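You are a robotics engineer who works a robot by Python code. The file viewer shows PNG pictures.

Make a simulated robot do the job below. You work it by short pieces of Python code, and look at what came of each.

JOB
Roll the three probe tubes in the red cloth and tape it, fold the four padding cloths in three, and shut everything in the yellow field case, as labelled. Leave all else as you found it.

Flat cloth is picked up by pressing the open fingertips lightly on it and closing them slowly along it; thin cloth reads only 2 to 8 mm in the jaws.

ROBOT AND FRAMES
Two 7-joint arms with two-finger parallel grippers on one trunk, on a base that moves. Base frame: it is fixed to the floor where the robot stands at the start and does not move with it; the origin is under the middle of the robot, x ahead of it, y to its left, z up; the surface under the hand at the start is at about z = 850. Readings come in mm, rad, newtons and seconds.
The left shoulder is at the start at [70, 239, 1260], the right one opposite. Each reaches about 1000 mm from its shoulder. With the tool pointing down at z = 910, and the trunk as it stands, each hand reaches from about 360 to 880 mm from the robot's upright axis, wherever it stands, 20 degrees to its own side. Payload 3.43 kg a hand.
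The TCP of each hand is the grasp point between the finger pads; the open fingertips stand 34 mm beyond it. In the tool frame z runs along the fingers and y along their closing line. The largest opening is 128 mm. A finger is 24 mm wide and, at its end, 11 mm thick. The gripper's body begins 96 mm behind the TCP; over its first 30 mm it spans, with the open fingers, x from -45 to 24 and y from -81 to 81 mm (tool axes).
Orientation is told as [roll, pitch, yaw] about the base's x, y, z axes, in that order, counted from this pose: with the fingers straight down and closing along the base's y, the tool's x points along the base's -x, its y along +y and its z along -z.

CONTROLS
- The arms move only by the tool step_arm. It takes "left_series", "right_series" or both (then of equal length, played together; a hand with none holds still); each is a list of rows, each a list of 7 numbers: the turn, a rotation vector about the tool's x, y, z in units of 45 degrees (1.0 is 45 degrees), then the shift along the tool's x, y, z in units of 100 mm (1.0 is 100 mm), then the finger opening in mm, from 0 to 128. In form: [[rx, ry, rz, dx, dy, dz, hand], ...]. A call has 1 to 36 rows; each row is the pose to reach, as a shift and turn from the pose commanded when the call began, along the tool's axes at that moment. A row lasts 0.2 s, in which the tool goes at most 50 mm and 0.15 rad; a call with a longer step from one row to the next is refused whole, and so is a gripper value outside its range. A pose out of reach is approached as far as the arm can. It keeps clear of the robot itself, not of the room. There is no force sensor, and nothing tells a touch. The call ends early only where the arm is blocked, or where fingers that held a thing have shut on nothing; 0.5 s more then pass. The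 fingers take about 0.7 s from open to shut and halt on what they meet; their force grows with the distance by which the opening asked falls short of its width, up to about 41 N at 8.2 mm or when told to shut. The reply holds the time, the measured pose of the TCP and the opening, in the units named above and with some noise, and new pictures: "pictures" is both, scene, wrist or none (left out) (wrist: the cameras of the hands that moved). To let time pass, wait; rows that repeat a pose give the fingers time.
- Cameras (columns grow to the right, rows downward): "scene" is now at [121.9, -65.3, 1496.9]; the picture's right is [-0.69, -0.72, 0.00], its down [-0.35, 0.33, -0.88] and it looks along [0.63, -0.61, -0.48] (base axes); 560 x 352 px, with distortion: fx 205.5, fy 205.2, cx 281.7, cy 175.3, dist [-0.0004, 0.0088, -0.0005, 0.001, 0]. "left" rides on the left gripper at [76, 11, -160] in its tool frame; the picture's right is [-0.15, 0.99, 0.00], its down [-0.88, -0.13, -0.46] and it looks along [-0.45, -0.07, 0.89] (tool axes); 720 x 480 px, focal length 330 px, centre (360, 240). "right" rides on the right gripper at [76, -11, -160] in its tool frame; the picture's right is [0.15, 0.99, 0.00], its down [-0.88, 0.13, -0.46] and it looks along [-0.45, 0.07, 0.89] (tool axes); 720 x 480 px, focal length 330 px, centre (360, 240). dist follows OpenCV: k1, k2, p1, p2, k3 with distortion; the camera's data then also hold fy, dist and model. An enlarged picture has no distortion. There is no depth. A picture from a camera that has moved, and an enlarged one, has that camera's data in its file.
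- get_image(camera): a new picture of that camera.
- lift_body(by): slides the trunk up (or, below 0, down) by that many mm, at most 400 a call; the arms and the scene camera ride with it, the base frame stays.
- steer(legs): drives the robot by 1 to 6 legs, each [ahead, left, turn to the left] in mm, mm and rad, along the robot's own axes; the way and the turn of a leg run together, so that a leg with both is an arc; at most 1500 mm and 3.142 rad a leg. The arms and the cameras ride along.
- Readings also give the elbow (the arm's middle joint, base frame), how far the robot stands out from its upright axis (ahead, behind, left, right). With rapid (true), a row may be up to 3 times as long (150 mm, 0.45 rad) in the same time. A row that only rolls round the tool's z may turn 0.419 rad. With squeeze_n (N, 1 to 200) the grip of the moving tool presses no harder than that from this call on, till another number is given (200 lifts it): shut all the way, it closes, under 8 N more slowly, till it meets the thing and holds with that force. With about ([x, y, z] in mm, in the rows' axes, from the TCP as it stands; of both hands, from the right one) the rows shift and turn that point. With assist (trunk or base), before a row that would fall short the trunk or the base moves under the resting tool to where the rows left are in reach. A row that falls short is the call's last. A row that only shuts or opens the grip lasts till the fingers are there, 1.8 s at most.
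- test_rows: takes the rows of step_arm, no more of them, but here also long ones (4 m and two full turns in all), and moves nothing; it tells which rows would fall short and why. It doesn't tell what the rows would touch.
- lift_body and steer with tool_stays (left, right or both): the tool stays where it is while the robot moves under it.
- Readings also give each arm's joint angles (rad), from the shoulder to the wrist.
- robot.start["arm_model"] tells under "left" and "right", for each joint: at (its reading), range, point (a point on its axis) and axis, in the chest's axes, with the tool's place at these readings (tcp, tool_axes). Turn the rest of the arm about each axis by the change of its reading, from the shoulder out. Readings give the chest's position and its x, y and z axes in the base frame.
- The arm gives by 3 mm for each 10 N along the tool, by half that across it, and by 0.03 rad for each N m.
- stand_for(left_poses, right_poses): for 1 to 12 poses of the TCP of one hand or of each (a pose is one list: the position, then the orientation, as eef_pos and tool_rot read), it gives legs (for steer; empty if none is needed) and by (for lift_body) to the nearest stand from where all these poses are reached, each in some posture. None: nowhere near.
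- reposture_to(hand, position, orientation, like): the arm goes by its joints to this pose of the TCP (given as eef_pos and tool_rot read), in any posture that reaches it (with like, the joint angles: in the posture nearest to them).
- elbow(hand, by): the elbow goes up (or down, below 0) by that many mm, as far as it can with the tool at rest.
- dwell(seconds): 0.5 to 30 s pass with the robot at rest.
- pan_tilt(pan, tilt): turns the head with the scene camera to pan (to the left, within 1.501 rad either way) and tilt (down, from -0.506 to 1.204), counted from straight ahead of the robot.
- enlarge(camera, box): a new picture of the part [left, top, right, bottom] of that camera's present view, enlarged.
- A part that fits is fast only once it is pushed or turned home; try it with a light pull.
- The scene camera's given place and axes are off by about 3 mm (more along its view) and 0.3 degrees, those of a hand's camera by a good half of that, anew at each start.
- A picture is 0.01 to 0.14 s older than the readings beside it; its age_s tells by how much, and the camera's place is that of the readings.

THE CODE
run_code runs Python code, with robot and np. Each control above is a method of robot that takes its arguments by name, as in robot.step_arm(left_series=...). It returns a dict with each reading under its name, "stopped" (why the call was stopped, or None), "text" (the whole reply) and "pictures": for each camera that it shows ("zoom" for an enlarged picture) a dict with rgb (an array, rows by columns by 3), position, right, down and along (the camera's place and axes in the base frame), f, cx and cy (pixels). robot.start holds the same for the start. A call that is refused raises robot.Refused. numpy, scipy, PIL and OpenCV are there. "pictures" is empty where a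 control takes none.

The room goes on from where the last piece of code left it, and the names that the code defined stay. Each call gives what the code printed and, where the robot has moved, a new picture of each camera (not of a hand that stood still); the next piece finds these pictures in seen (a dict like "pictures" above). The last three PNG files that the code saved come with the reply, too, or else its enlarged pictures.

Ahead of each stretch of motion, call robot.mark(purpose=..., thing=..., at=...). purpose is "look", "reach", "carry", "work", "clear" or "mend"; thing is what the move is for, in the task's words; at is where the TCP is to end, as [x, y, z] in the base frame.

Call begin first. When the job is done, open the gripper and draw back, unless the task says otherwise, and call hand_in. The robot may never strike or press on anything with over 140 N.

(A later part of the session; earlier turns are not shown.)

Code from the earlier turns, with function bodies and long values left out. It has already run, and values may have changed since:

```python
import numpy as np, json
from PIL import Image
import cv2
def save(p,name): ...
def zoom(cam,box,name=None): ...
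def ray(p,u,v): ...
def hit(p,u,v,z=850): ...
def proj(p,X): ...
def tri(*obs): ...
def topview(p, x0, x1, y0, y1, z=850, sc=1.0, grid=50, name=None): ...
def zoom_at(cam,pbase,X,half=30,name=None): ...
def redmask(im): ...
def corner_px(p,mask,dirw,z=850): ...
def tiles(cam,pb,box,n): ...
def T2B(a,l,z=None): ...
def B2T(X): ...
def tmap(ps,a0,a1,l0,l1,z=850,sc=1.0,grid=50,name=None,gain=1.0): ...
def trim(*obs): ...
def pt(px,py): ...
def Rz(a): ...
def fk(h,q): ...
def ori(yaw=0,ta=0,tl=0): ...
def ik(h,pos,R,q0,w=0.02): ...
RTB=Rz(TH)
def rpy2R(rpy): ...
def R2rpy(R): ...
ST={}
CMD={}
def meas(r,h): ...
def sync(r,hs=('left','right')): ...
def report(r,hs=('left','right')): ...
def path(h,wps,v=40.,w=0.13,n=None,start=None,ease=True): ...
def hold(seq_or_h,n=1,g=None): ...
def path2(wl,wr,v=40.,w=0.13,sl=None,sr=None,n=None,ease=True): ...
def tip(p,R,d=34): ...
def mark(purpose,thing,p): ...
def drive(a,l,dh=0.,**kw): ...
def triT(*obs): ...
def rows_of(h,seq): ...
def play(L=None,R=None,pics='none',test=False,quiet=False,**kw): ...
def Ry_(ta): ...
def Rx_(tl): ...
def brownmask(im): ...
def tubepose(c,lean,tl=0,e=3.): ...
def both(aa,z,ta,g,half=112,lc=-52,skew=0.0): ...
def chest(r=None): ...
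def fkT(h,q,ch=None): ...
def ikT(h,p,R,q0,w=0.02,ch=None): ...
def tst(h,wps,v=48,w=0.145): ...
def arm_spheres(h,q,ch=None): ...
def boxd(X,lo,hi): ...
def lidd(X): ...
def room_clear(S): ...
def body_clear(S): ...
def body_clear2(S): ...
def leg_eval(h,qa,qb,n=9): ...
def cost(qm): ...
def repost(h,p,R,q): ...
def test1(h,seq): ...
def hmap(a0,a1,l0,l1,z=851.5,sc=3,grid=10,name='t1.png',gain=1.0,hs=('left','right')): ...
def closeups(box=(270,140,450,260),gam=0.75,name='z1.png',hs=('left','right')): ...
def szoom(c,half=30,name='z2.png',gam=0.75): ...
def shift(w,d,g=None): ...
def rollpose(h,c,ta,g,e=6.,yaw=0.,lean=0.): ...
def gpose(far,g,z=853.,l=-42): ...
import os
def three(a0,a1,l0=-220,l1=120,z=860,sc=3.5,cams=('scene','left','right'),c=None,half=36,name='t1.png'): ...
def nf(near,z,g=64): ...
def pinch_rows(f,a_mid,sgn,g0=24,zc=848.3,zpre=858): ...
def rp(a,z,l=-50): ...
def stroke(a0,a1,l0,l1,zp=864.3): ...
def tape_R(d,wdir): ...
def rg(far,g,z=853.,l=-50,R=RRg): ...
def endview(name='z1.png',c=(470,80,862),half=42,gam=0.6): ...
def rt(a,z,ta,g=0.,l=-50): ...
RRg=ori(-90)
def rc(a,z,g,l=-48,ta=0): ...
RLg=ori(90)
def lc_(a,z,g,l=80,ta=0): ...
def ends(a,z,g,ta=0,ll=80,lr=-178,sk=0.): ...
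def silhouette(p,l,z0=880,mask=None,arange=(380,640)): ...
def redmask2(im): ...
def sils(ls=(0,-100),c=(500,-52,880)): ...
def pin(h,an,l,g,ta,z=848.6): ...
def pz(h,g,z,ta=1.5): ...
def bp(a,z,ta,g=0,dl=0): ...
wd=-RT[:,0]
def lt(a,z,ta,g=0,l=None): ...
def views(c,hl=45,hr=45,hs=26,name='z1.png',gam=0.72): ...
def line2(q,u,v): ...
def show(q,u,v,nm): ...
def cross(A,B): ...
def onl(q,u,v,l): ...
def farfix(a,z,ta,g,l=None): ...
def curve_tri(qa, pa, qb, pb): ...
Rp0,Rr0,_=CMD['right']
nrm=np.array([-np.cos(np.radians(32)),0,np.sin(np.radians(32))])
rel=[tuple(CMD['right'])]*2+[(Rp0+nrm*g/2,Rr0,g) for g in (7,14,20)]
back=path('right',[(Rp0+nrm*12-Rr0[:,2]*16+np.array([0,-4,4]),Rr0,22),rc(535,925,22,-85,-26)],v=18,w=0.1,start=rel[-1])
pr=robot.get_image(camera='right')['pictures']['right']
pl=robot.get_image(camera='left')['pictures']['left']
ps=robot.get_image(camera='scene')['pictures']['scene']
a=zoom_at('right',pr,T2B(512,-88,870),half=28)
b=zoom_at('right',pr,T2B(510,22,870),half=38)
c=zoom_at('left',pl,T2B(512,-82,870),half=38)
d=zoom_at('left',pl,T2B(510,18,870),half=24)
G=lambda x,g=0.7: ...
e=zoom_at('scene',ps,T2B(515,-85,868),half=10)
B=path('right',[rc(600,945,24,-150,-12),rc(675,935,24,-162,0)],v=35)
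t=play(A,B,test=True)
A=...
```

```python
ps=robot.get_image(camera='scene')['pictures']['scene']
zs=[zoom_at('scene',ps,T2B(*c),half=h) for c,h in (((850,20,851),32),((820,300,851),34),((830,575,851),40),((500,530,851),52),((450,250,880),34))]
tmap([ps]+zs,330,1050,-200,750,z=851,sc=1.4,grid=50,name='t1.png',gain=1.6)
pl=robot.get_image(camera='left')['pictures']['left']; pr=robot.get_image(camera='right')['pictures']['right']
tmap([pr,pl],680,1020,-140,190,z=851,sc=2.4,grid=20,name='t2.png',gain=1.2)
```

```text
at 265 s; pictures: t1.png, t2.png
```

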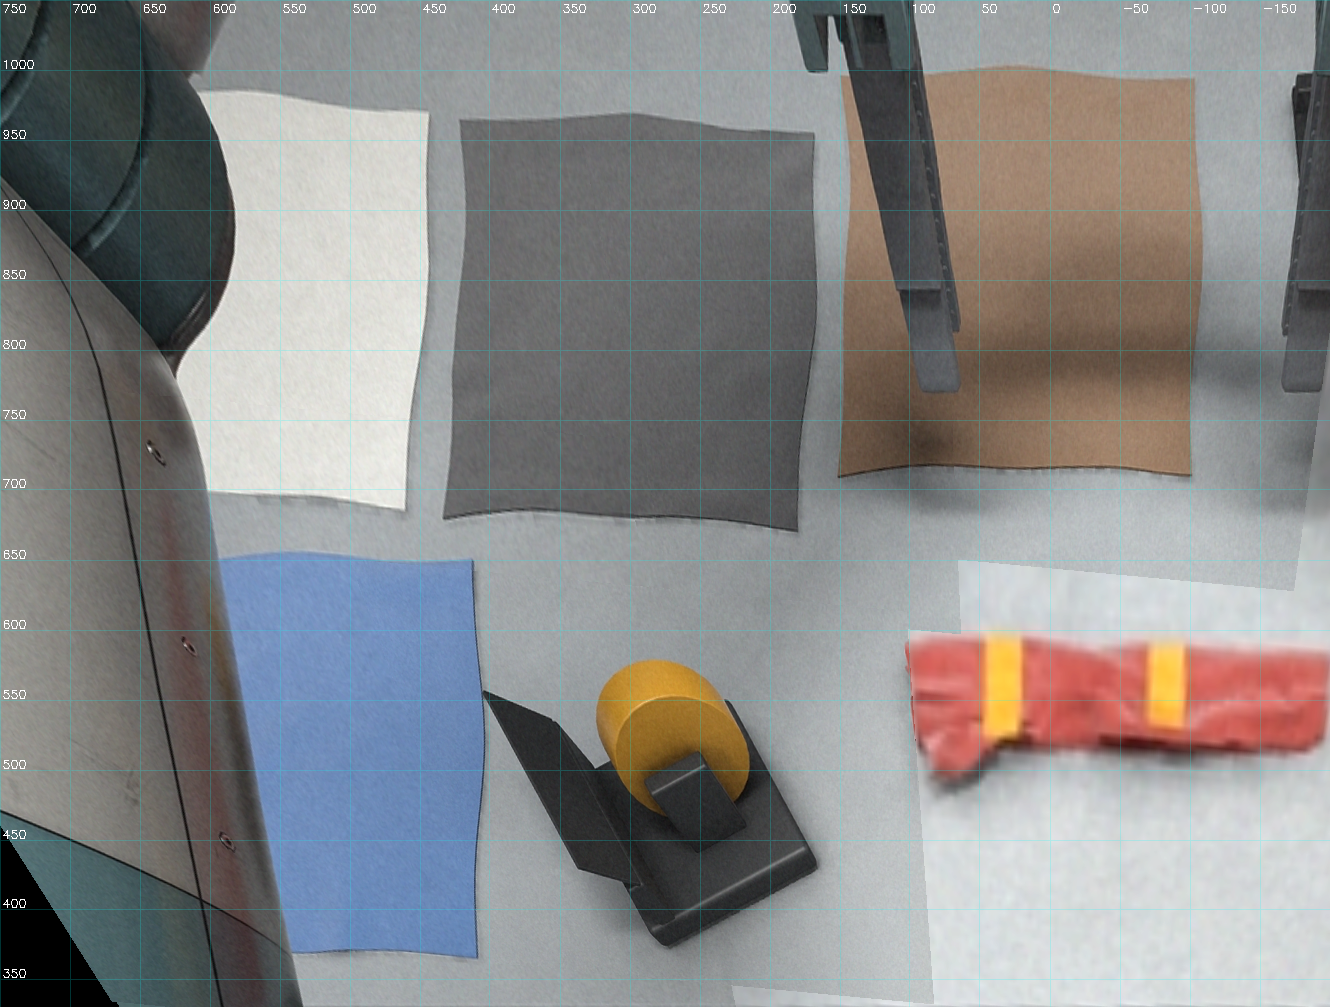

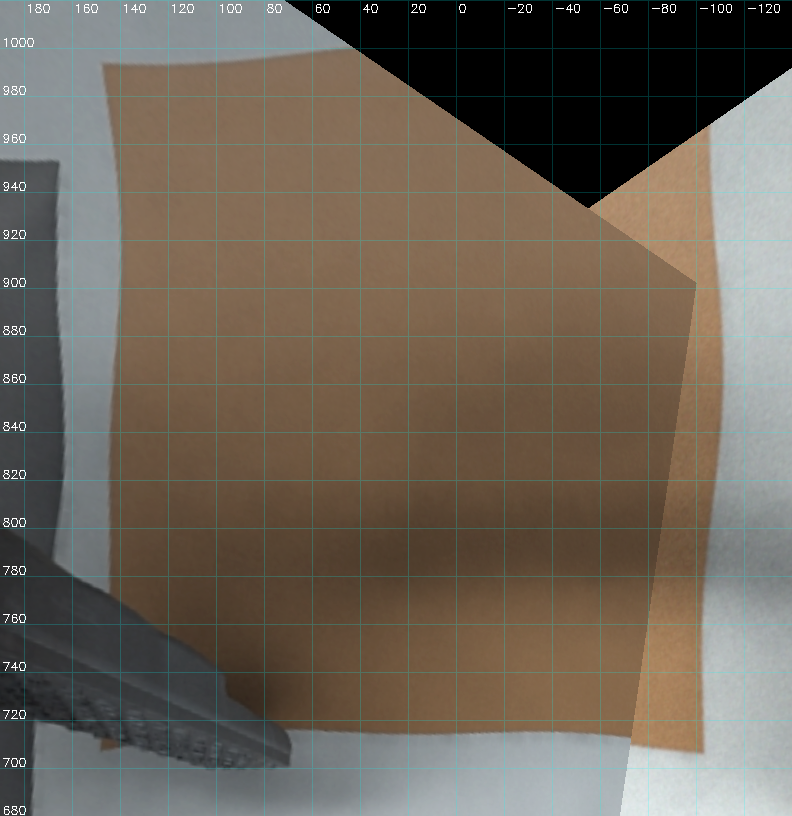

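```python
mark('reach','brown padding cloth',(895,124,969))
r=drive(128,16)
def top2(a0,a1,l0,l1,z=851,sc=2.4,name='t2.png',scene=True,half=40,grid=20,cams=('right','left')):
    ims=[]
    if scene:
        ps=robot.get_image(camera='scene')['pictures']['scene']; q=zoom_at('scene',ps,T2B((a0+a1)/2,(l0+l1)/2,z),half=half)
        tmap([ps,q],a0,a1,l0,l1,z=z,sc=sc,grid=grid,name='_t.png',gain=1.6); ims.append(np.array(Image.open('_t.png')))
    if cams:
        P=[robot.get_image(camera=c)['pictures'][c] for c in cams]
        tmap(P,a0,a1,l0,l1,z=z,sc=sc,grid=grid,name='_t.png',gain=1.2); ims.append(np.array(Image.open('_t.png')))
    os.remove('_t.png'); Image.fromarray(np.hstack(ims)).save(name)
top2(680,1020,-140,180,sc=2.2)
```

```text
t 267.4 stopped None | base [134.33  15.04] 0.01 chest z 1185.6
  left T [893.99 124.   967.7 ] err [0. 0. 0.] rot err 0.0 grip 25.3 elbow [ 623.  334. 1195.] q [ 1.59  0.26 -1.54  1.03 -1.58  1.61 -0.8 ]
  right T [893.48 -93.18 967.4 ] err [0. 0. 0.] rot err 0.0 grip 22.4 elbow [ 622. -299. 1245.] q [ 1.73  0.25 -1.86  1.04 -1.31  1.44 -0.81]
at 267 s; pictures: scene, right, left, t2.png
```

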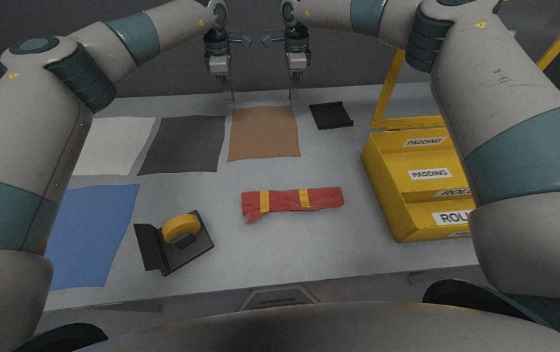

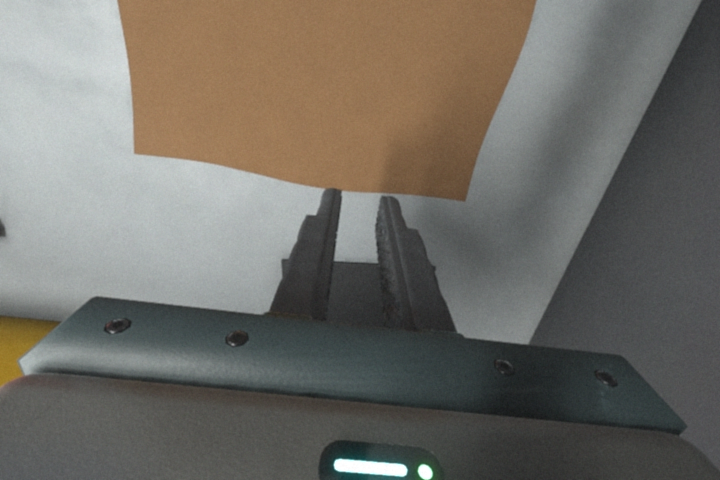

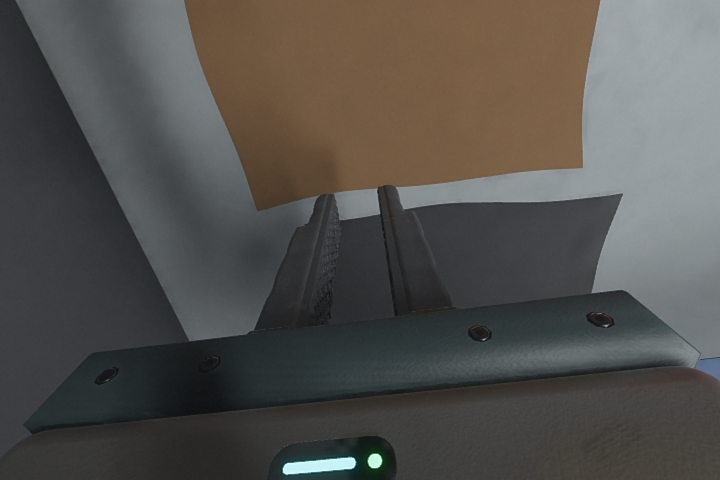

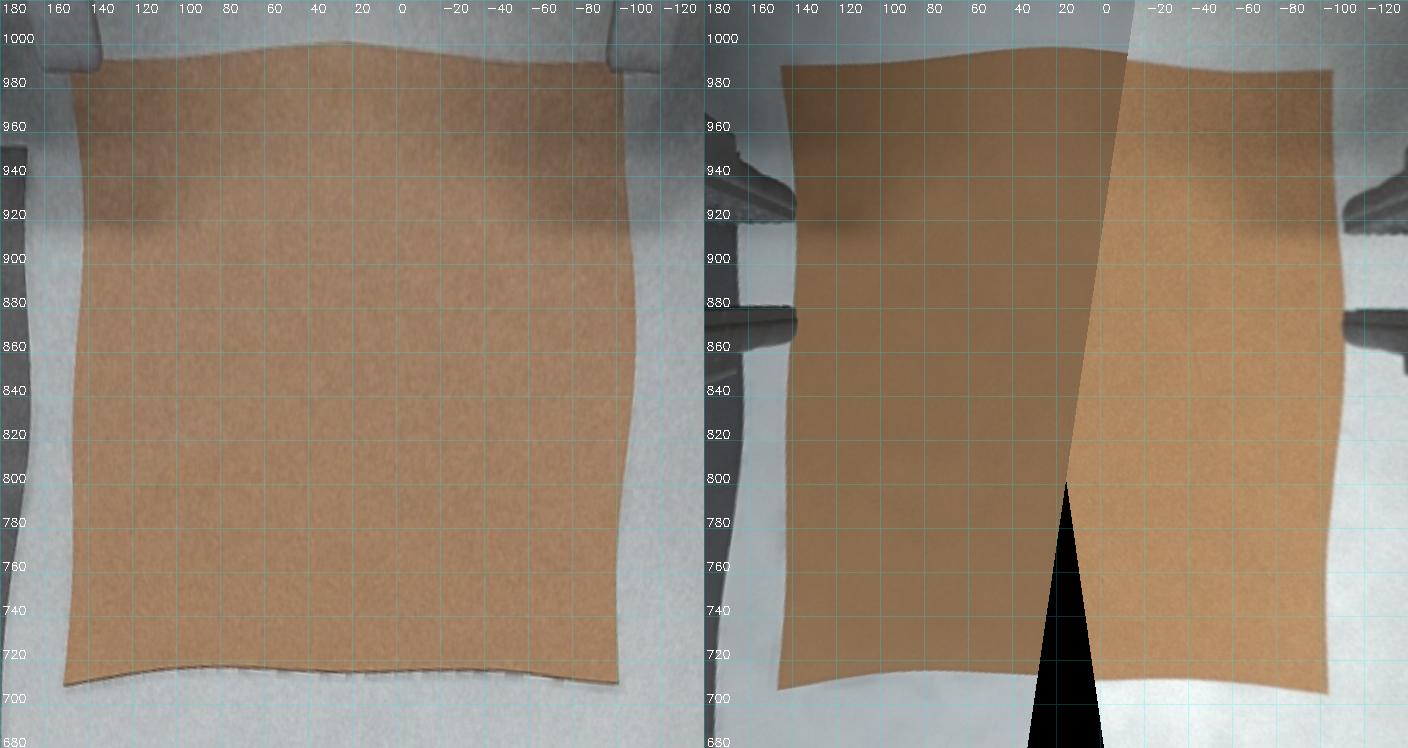

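```python
def pair(a,z,ta,g,lc,half=108,yaw=0.):
    Y=Rz(np.radians(yaw)); Ra=Y@Ry_(ta)@RLg; Rb=Y@Ry_(ta)@RRg; c=np.array([a,lc,z],float); d=Y@np.array([0,half,0.])
    return (tip(c+d,Ra),Ra,g),(tip(c-d,Rb),Rb,g)
def P2(W,**kw): return path2([w[0] for w in W],[w[1] for w in W],**kw)
def cloth_pinch(ap,lc,yaw=0.,g0=26,pre=(),zc=848.5):
    u=np.array([np.cos(np.radians(yaw)),np.sin(np.radians(yaw))])
    f=lambda da,z,g: pair(ap+da*u[0],z,0,g,lc+da*u[1],108,yaw)
    A,B=P2(list(pre)+[f(0,866,g0),f(0,zc+1.2,g0)],v=24)
    for g in list(np.linspace(g0,0,7))+[0]:
        w=f(-(g0-max(g,3))/2,zc,g); A.append(w[0]); B.append(w[1])
    return A,B
FO=dict(an=711.5,af=993,lp=14,le=20.5,yaw=0.)
FO['ap']=FO['an']+(FO['af']-FO['an'])*2/3
A,B=cloth_pinch(FO['ap'],FO['lp'])
t=play(A,B,test=True)
if 'every row' in t['text']:
    mark('reach','brown padding cloth',A[-1][0]); play(A,B)
    closeups(box=(250,90,470,237))
```

```text
12 rows: every row is in reach
t 270.5 stopped None | base [134.33  15.04] 0.01 chest z 1185.7
  left T [887.63 122.6  885.4 ] err [-0.03  0.6   2.9 ] rot err 0.008 grip 0.0 elbow [ 621.  337. 1149.] q [ 1.48  0.27 -1.57  1.06 -1.64  1.5  -0.78]
  right T [888.01 -92.97 885.1 ] err [0.34 1.03 2.6 ] rot err 0.008 grip 0.0 elbow [ 625. -302. 1198.] q [ 1.62  0.26 -1.89  1.07 -1.38  1.32 -0.78]
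at 271 s; pictures: scene, right, left, z1.png
```

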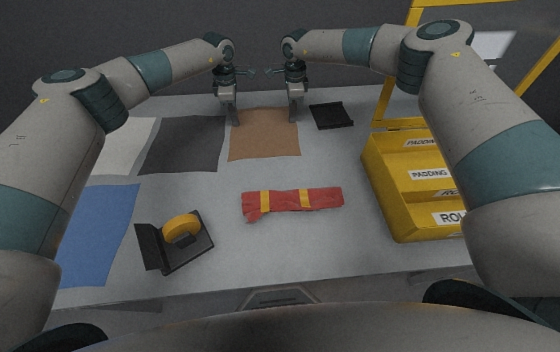

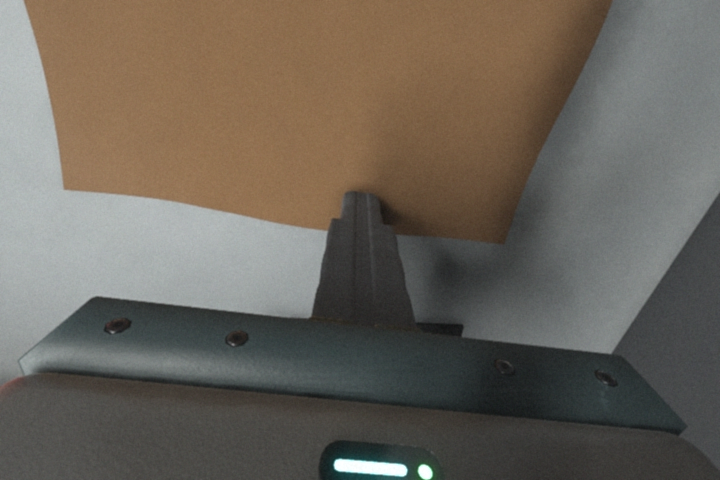

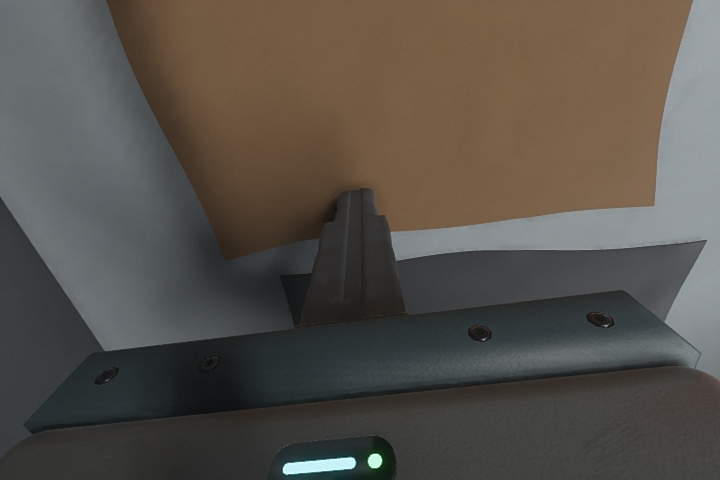

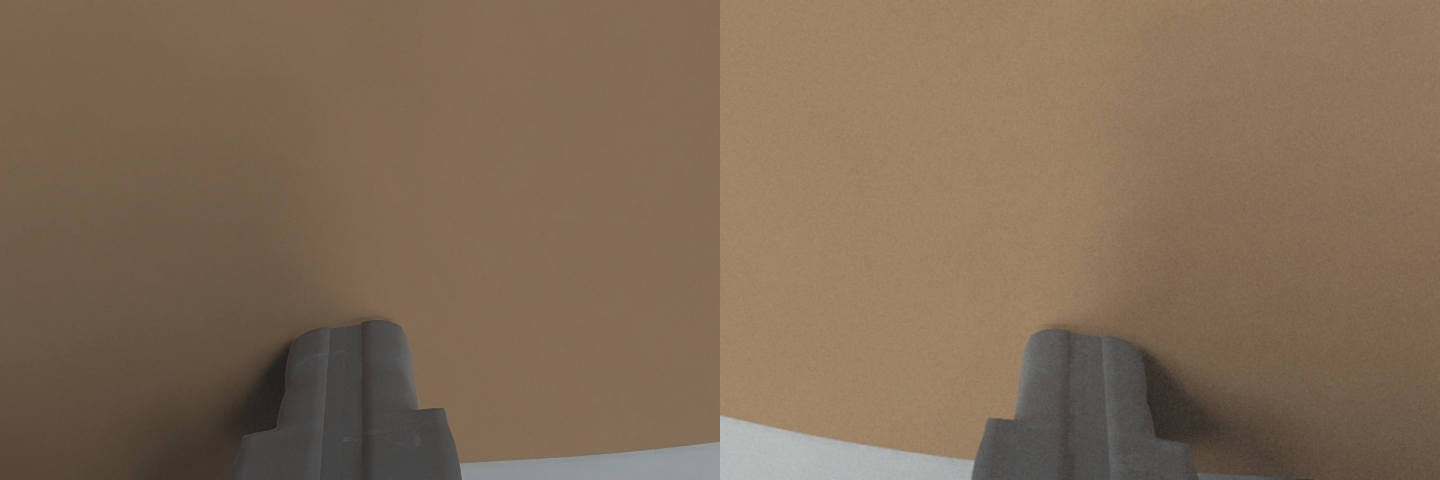

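```python
top2(680,1020,-140,180,sc=2.2)
a=zoom('left',[210,225,290,278]); b=zoom('right',[40,160,130,220])
Image.fromarray(np.hstack([G(a['rgb']),G(b['rgb'])])).save('z1.png')
```

```text
at 271 s; pictures: t2.png, z1.png
```

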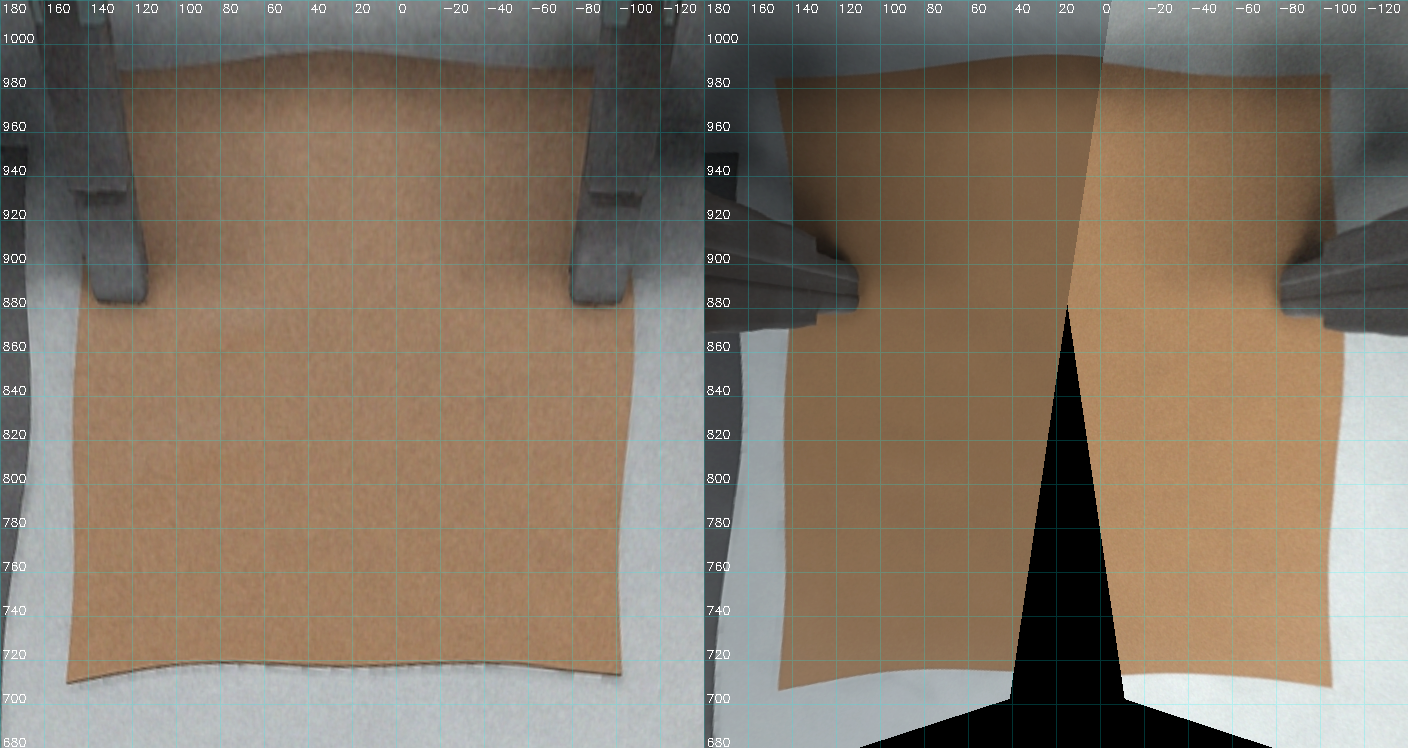

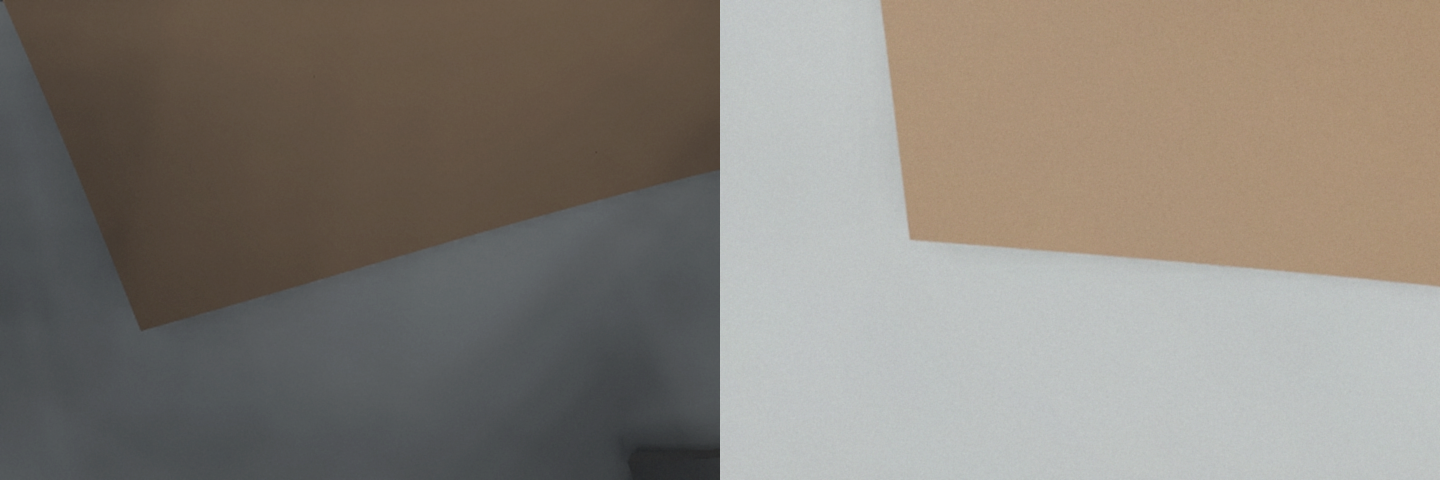

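```python
def close_rows(f,g0,n,zc):
    A=[];B=[]
    for g in list(np.linspace(g0,0,n+1))[1:]+[0]:
        w=f(-(g0-max(g,3))/2,zc,g); A.append(w[0]); B.append(w[1])
    return A,B
g0=64; ap=FO['ap']; lc=FO['lp']
f=lambda da,z,g: pair(ap+da,z,0,g,lc)
A,B=P2([f(-11,858,0),f(-5,860,40),f(0,857,g0),f(0,848.5,g0)],v=7)
print([round(x[2]) for x in A])
a,b=close_rows(f,g0,12,848.3)
mark('mend','brown padding cloth',a[-1][0])
play(A+a[:5],B+b[:5])
closeups(box=(230,80,490,253))
```

```text
[0, 8, 55, 64, 64]
t 273.0 stopped None | base [134.43  15.07] 0.01 chest z 1185.7
  left T [885.97 122.23 885.4 ] err [0.14 0.23 3.1 ] rot err 0.003 grip 36.8 elbow [ 621.  337. 1149.] q [ 1.48  0.26 -1.57  1.06 -1.64  1.5  -0.78]
  right T [885.71 -92.59 885.1 ] err [-0.12  1.41  2.8 ] rot err 0.005 grip 37.1 elbow [ 625. -302. 1198.] q [ 1.62  0.26 -1.89  1.07 -1.39  1.33 -0.78]
at 273 s; pictures: scene, right, left, z1.png
```

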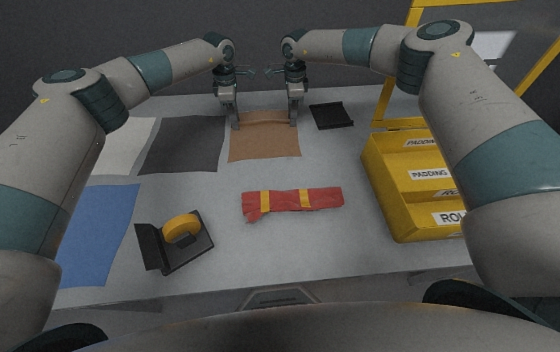

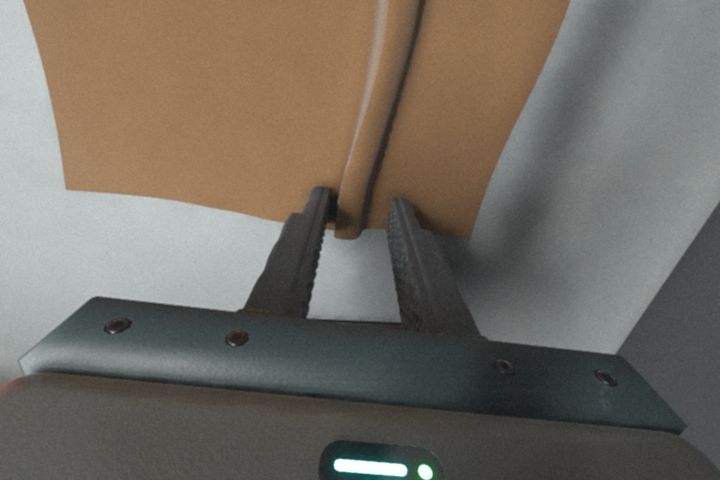

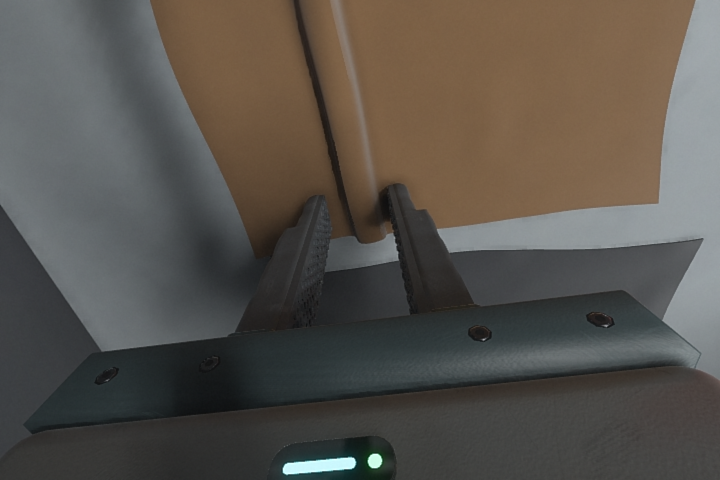

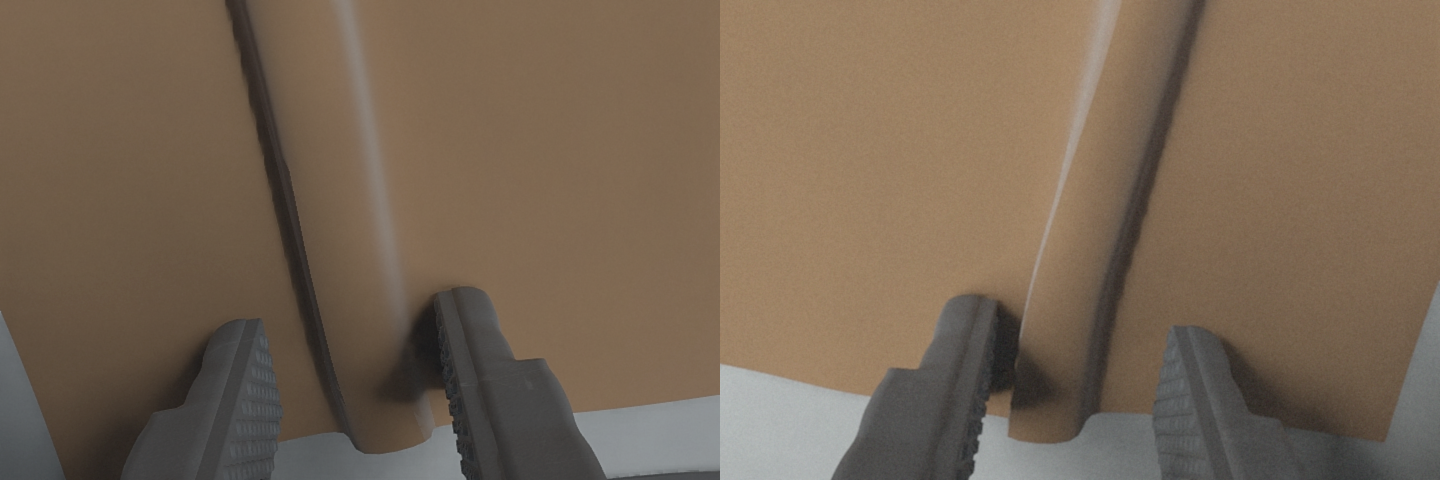

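```python
play(a[5:],b[5:])
def fold_rows(an,a0,lp,le,g0,yaw=0.,tend=42,v=24,zend=861,dep=None):
    dep=dep or g0/2-3
    ae=an+dep; D=a0-ae
    W=[]
    for u,h,t in ((0.03,13,1),(0.12,33,5),(0.28,50,12),(0.50,56,22),(0.72,44,32),(0.90,23,39),(1.0,zend-850,42)):
        W.append(pair(a0-D*u,850+h,t*tend/42,0,lp+(le-lp)*u,109,yaw))
    return P2(W,v=v,w=0.12),ae
a0=ap-(g0-3)/2
(A,B),ae=fold_rows(FO['an'],a0,FO['lp'],FO['le'],g0,tend=42)
print(len(A),ae)
t=play(A,B,test=True)
if 'every row' in t['text'] and min(ST['r']['left_gripper_width'],ST['r']['right_gripper_width'])>0.4:
    mark('work','brown padding cloth',A[-1][0]); play(A,B)
    top2(660,900,-140,180,sc=2.2,z=853)
    closeups(box=(180,40,540,280))
```

```text
t 274.6 stopped None | base [134.33  15.04] 0.01 chest z 1185.6
  left T [869.21 122.65 885.4 ] err [0.55 0.65 3.1 ] rot err 0.005 grip 2.9 elbow [ 618.  353. 1149.] q [ 1.48  0.3  -1.58  1.15 -1.64  1.5  -0.72]
  right T [868.33 -90.68 885.3 ] err [-0.34  3.32  3.  ] rot err 0.008 grip 2.6 elbow [ 622. -317. 1203.] q [ 1.64  0.3  -1.89  1.18 -1.4   1.31 -0.72]
9 740.5
9 rows: every row is in reach
t 277.1 stopped None | base [134.33  15.04] 0.01 chest z 1186.0
  left T [716.36 129.15 887.1 ] err [-1.39 -0.35  0.83] rot err 0.007 grip 2.9 elbow [ 569.  464. 1118.] q [ 1.41  0.58 -1.77  2.26 -2.59  1.56  0.19]
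  right T [716.93 -87.1  887.  ] err [-0.82  1.4   0.73] rot err 0.005 grip 2.6 elbow [ 599. -387. 1215.] q [ 1.69  0.46 -2.11  2.25 -2.53  1.4   0.48]
at 277 s; pictures: scene, right, left, t2.png, z1.png
```

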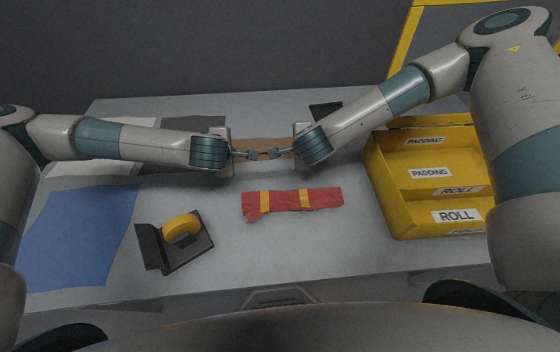

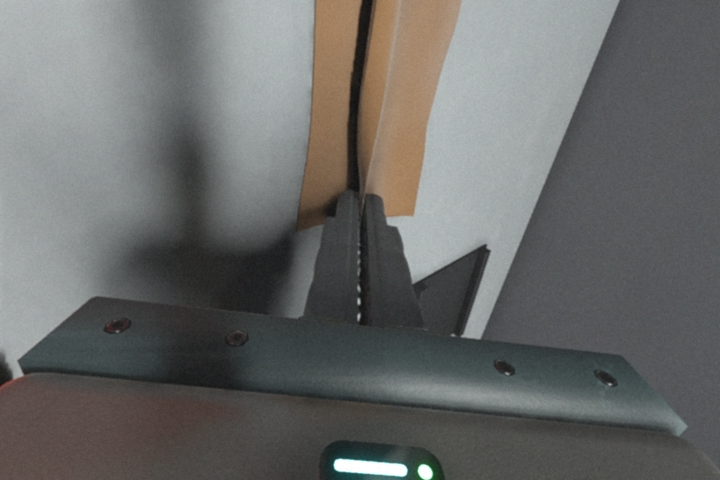

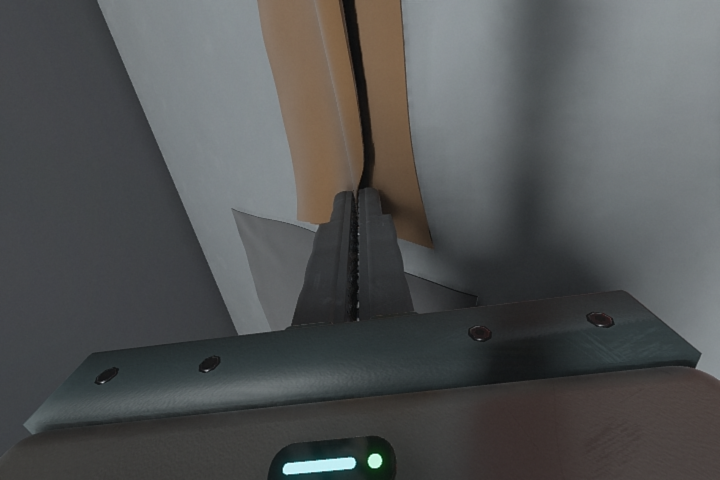

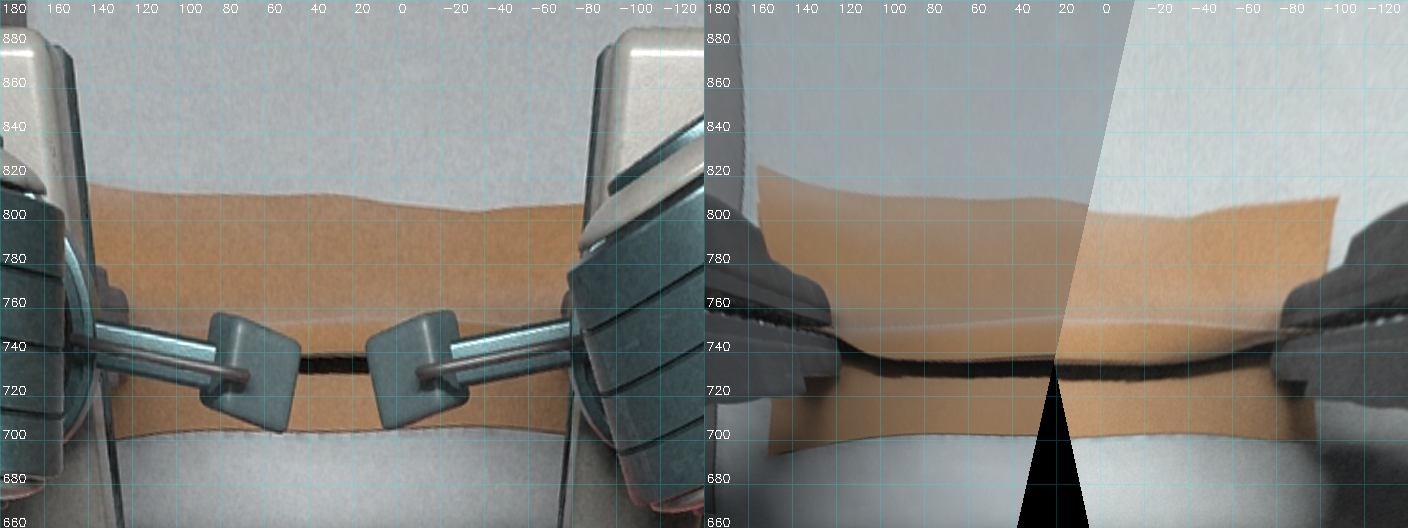

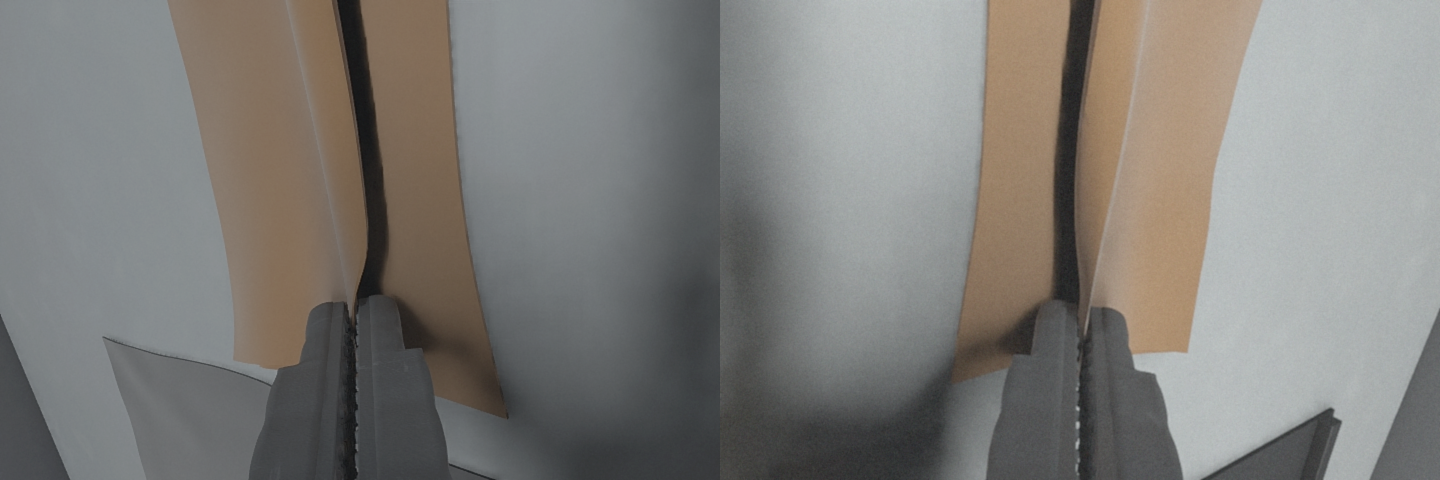

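```python
def release_rows(ae,le,yaw=0.,ta=42,z=861,dmove=0.,out=34,up=(-48,45)):
    t=np.radians(ta); u=np.array([np.cos(np.radians(yaw)),np.sin(np.radians(yaw))])
    def w(da,dz,g,ta_=ta):
        da+=g/2*np.cos(t); return pair(ae+da*u[0],z+dz+g/2*np.sin(t),ta_,g,le+da*u[1],109,yaw)
    rows=([w(dmove/2,0,0),w(dmove,0,0)] if abs(dmove)>1 else [])+[w(dmove,0,7),w(dmove,0,14)]
    A=[x[0] for x in rows]; B=[x[1] for x in rows]
    a,b=P2([w(dmove-out*0.5,3,15),w(dmove-out,8,15),w(dmove+up[0],up[1],18,ta-12)],v=16,sl=A[-1],sr=B[-1])
    return A+a,B+b
A,B=release_rows(ae,FO['le'],dmove=-8)
mark('clear','brown padding cloth',A[-1][0]); play(A,B)
top2(660,900,-140,180,sc=2.2,z=854)
```

```text
t 279.6 stopped None | base [134.33  15.04] 0.01 chest z 1187.1
  left T [673.35 130.08 941.6 ] err [-0.84  0.58  0.13] rot err 0.003 grip 16.6 elbow [ 573.  468. 1160.] q [ 1.5   0.59 -1.62  2.33 -2.2   1.63  0.15]
  right T [673.23 -88.85 941.8 ] err [-0.96 -0.35  0.33] rot err 0.005 grip 17.3 elbow [ 584. -403. 1270.] q [ 1.82  0.51 -2.    2.32 -2.15  1.35  0.37]
at 280 s; pictures: scene, right, left, t2.png
```

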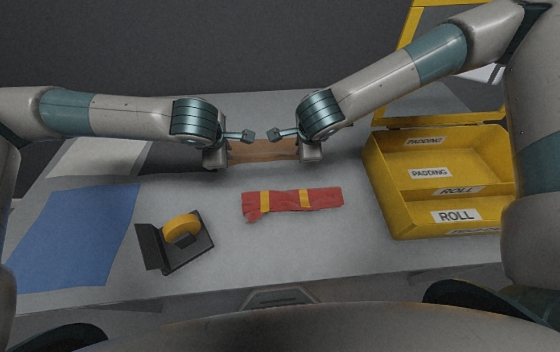

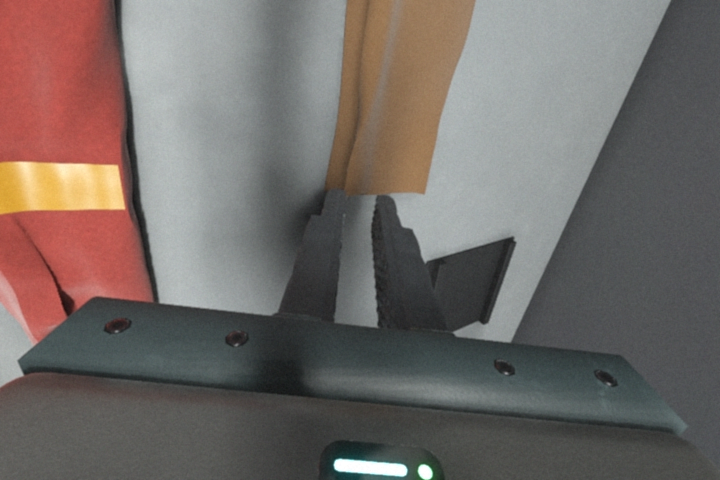

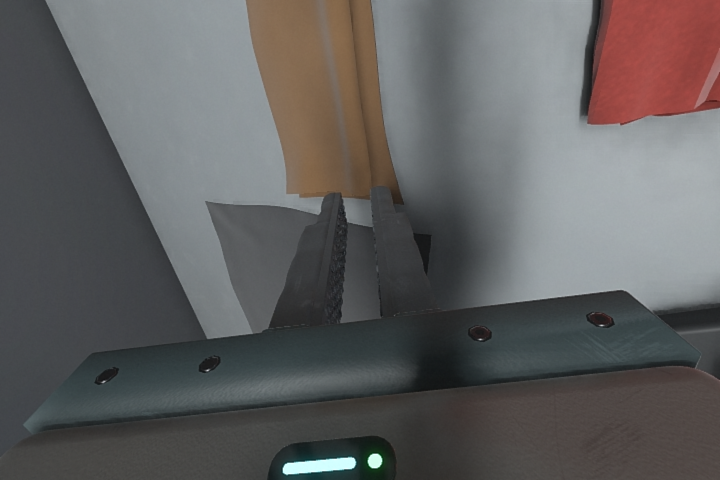

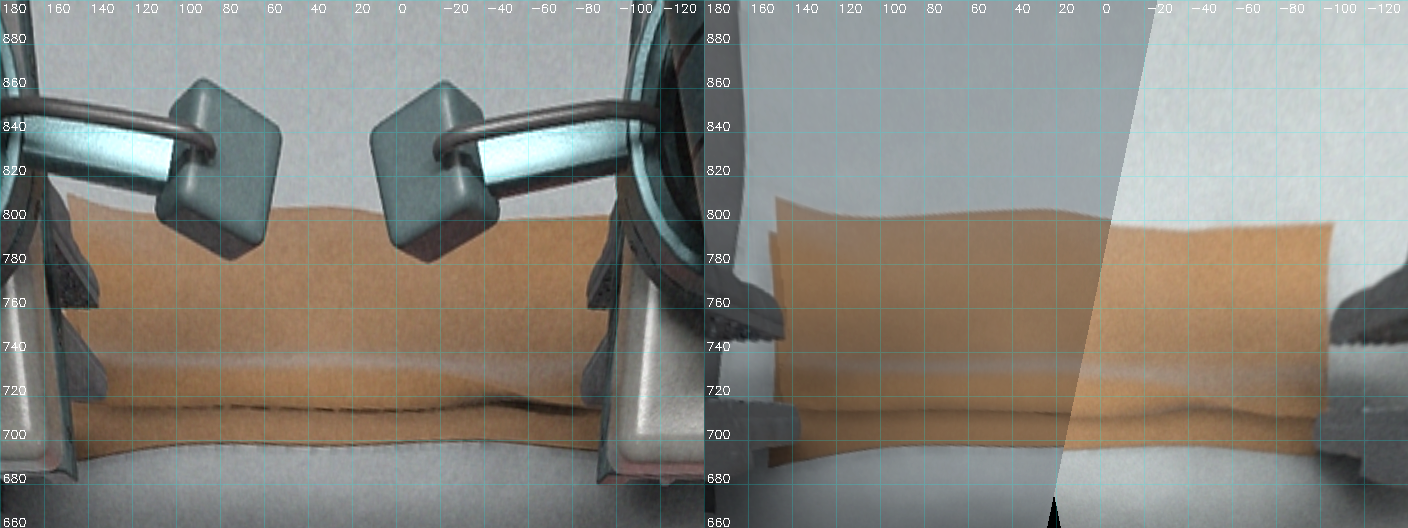

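```python
mark('reach','grey padding cloth',(660,406,941))
r=drive(112,296)
top2(640,1000,140,460,sc=2.1,half=44)
```

```text
t 282.3 stopped None | base [111.72 301.95] 0.006 chest z 1185.5
  left T [652.9  412.72 941.6 ] err [0. 0. 0.] rot err 0.0 grip 16.6 elbow [ 554.  751. 1166.] q [ 1.52  0.59 -1.64  2.33 -2.19  1.61  0.17]
  right T [652.47 194.53 941.5 ] err [0. 0. 0.] rot err 0.0 grip 17.3 elbow [ 563. -119. 1270.] q [ 1.82  0.5  -1.99  2.32 -2.14  1.36  0.37]
at 282 s; pictures: scene, right, left, t2.png
```

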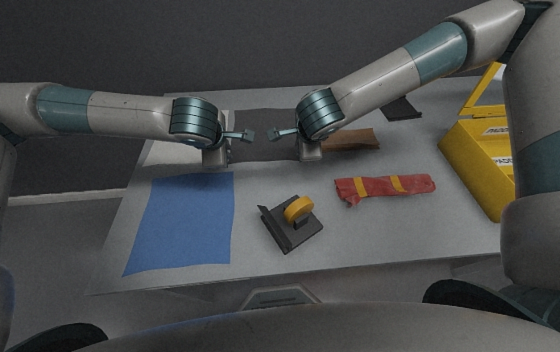

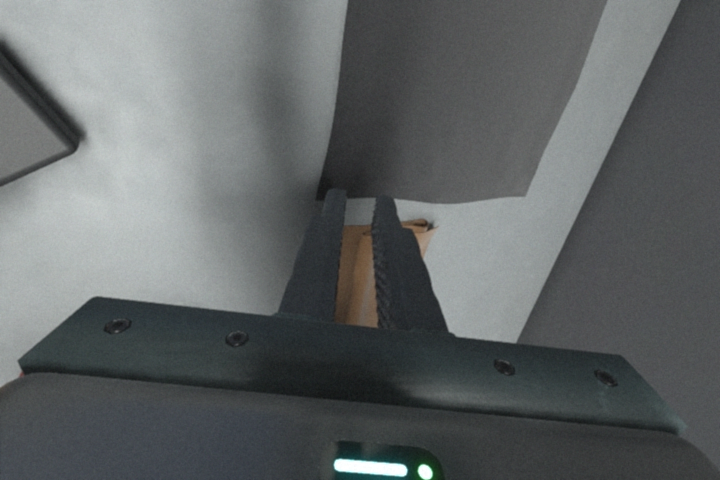

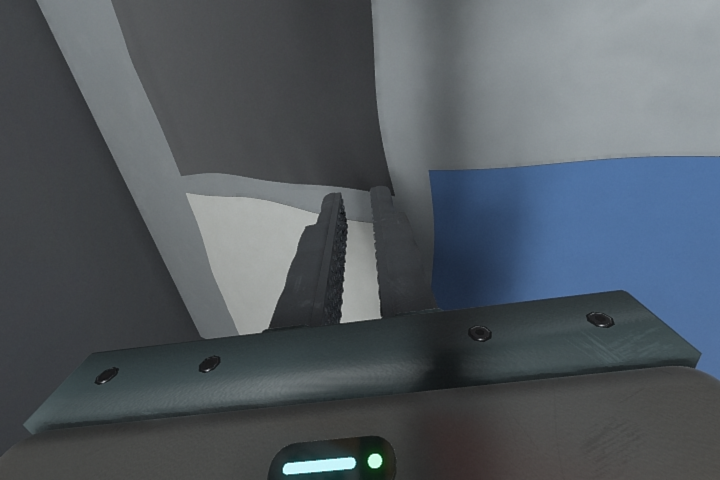

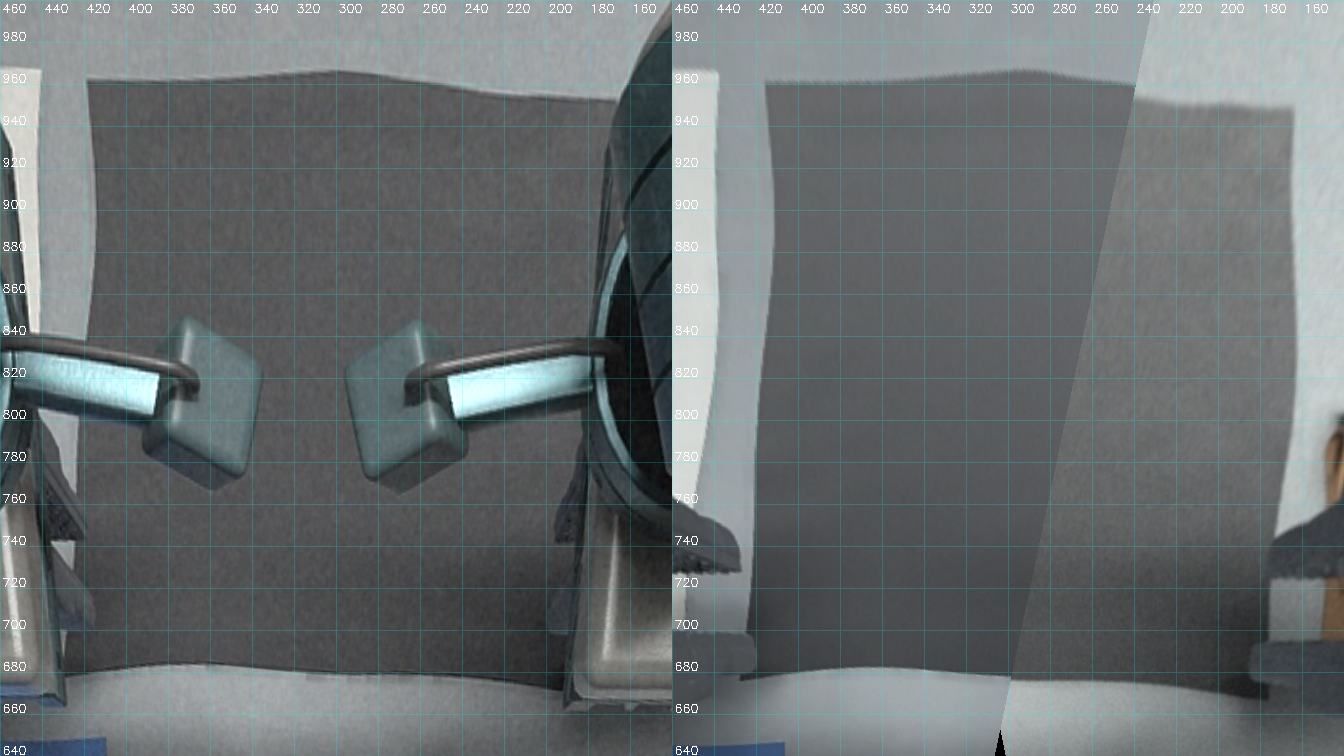

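```python
ps=robot.get_image(camera='scene')['pictures']['scene']; qd=zoom_at('scene',ps,T2B(460,240,900),half=36)
Image.fromarray(np.hstack([G(qd['rgb']),G(zs[4]['rgb'])])).save('z1.png'); print(qd['rgb'].shape,zs[4]['rgb'].shape)
a=zoom('right',[335,205,440,275]); Image.fromarray(G(a['rgb'],0.9)).save('z2.png')
```

```text
(350, 560, 3) (350, 560, 3)
at 282 s; pictures: z1.png, z2.png
```

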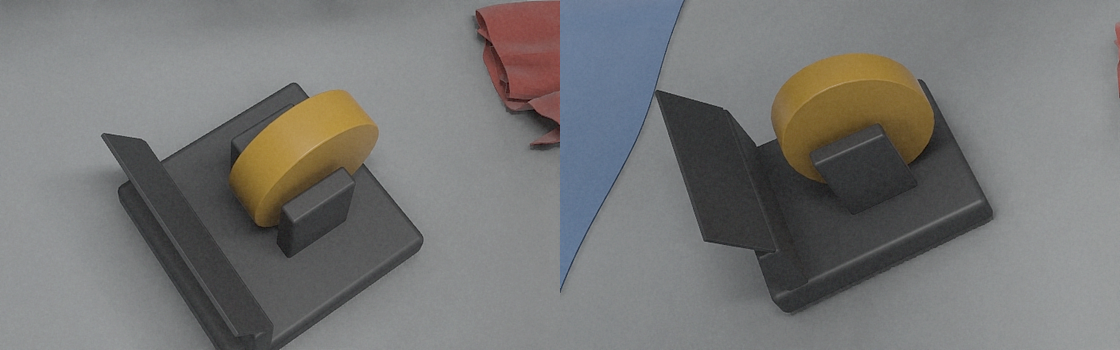

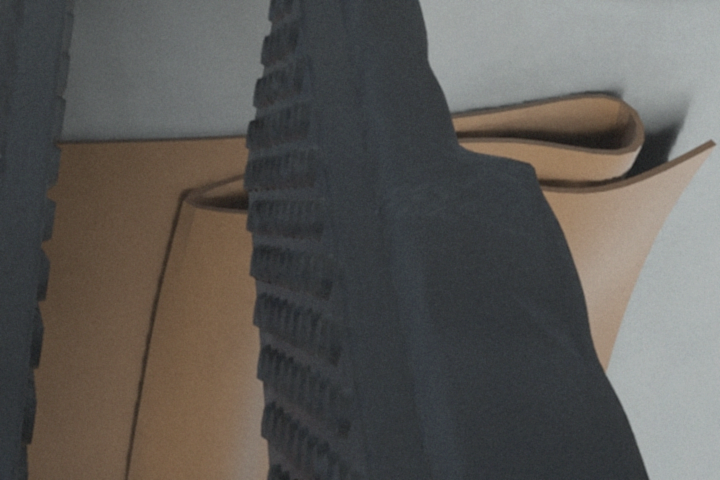

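```python
print(triT((qd,294,222),(zs[4],255,166)),triT((qd,354,180),(zs[4],326,135)),triT((qd,346,168),(zs[4],319,125)))
print('base far corner',triT((qd,293,84),(zs[4],362,80)),'plate corner',triT((qd,103,135),(zs[4],96,91)))
from scipy.optimize import least_squares
def cyl(c,R,w):
    th=np.linspace(0,2*np.pi,90); e1=np.array([wd[1],-wd[0],0]); e2=np.array([0,0,1.])
    return np.vstack([c+s*w/2*wd+R*(np.cos(th)[:,None]*e1+np.sin(th)[:,None]*e2) for s in (-1,1)])
obs=[(qd,(0,-1),-90),(qd,(1,0),379),(qd,(-1,0),-230),(zs[4],(0,-1),-54),(zs[4],(1,0),374),(zs[4],(-1,0),-212)]
def res(x):
    X=cyl(x[:3],x[3],24)@RTB.T; return [(proj(q,X)@np.array(d)).max()-v for q,d,v in obs]
s=least_squares(res,[470,230,900,35]); print(s.x.round(1),np.round(s.fun,1)); X=cyl(s.x[:3],s.x[3],24); print(X.min(0).round(0),X.max(0).round(0)); DROLL=X
```

```text
(array([424.6, 239. , 921.3]), [0.3, 0.3]) (array([444.6, 205.5, 919.5]), [0.1, 0.1]) (array([450. , 209. , 922.6]), [0.3, 0.3])
base far corner (array([533. , 220.9, 867.7]), [0.7, 0.7]) plate corner (array([472.8, 329.3, 937.9]), [0.1, 0.1])
[460.7 227.7 914.9  39. ] [-0.   0.6  0.6  0.  -0.5 -0.5]
[432. 188. 876.] [490. 268. 954.]
at 282 s; pictures: none, as the robot has not moved
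```

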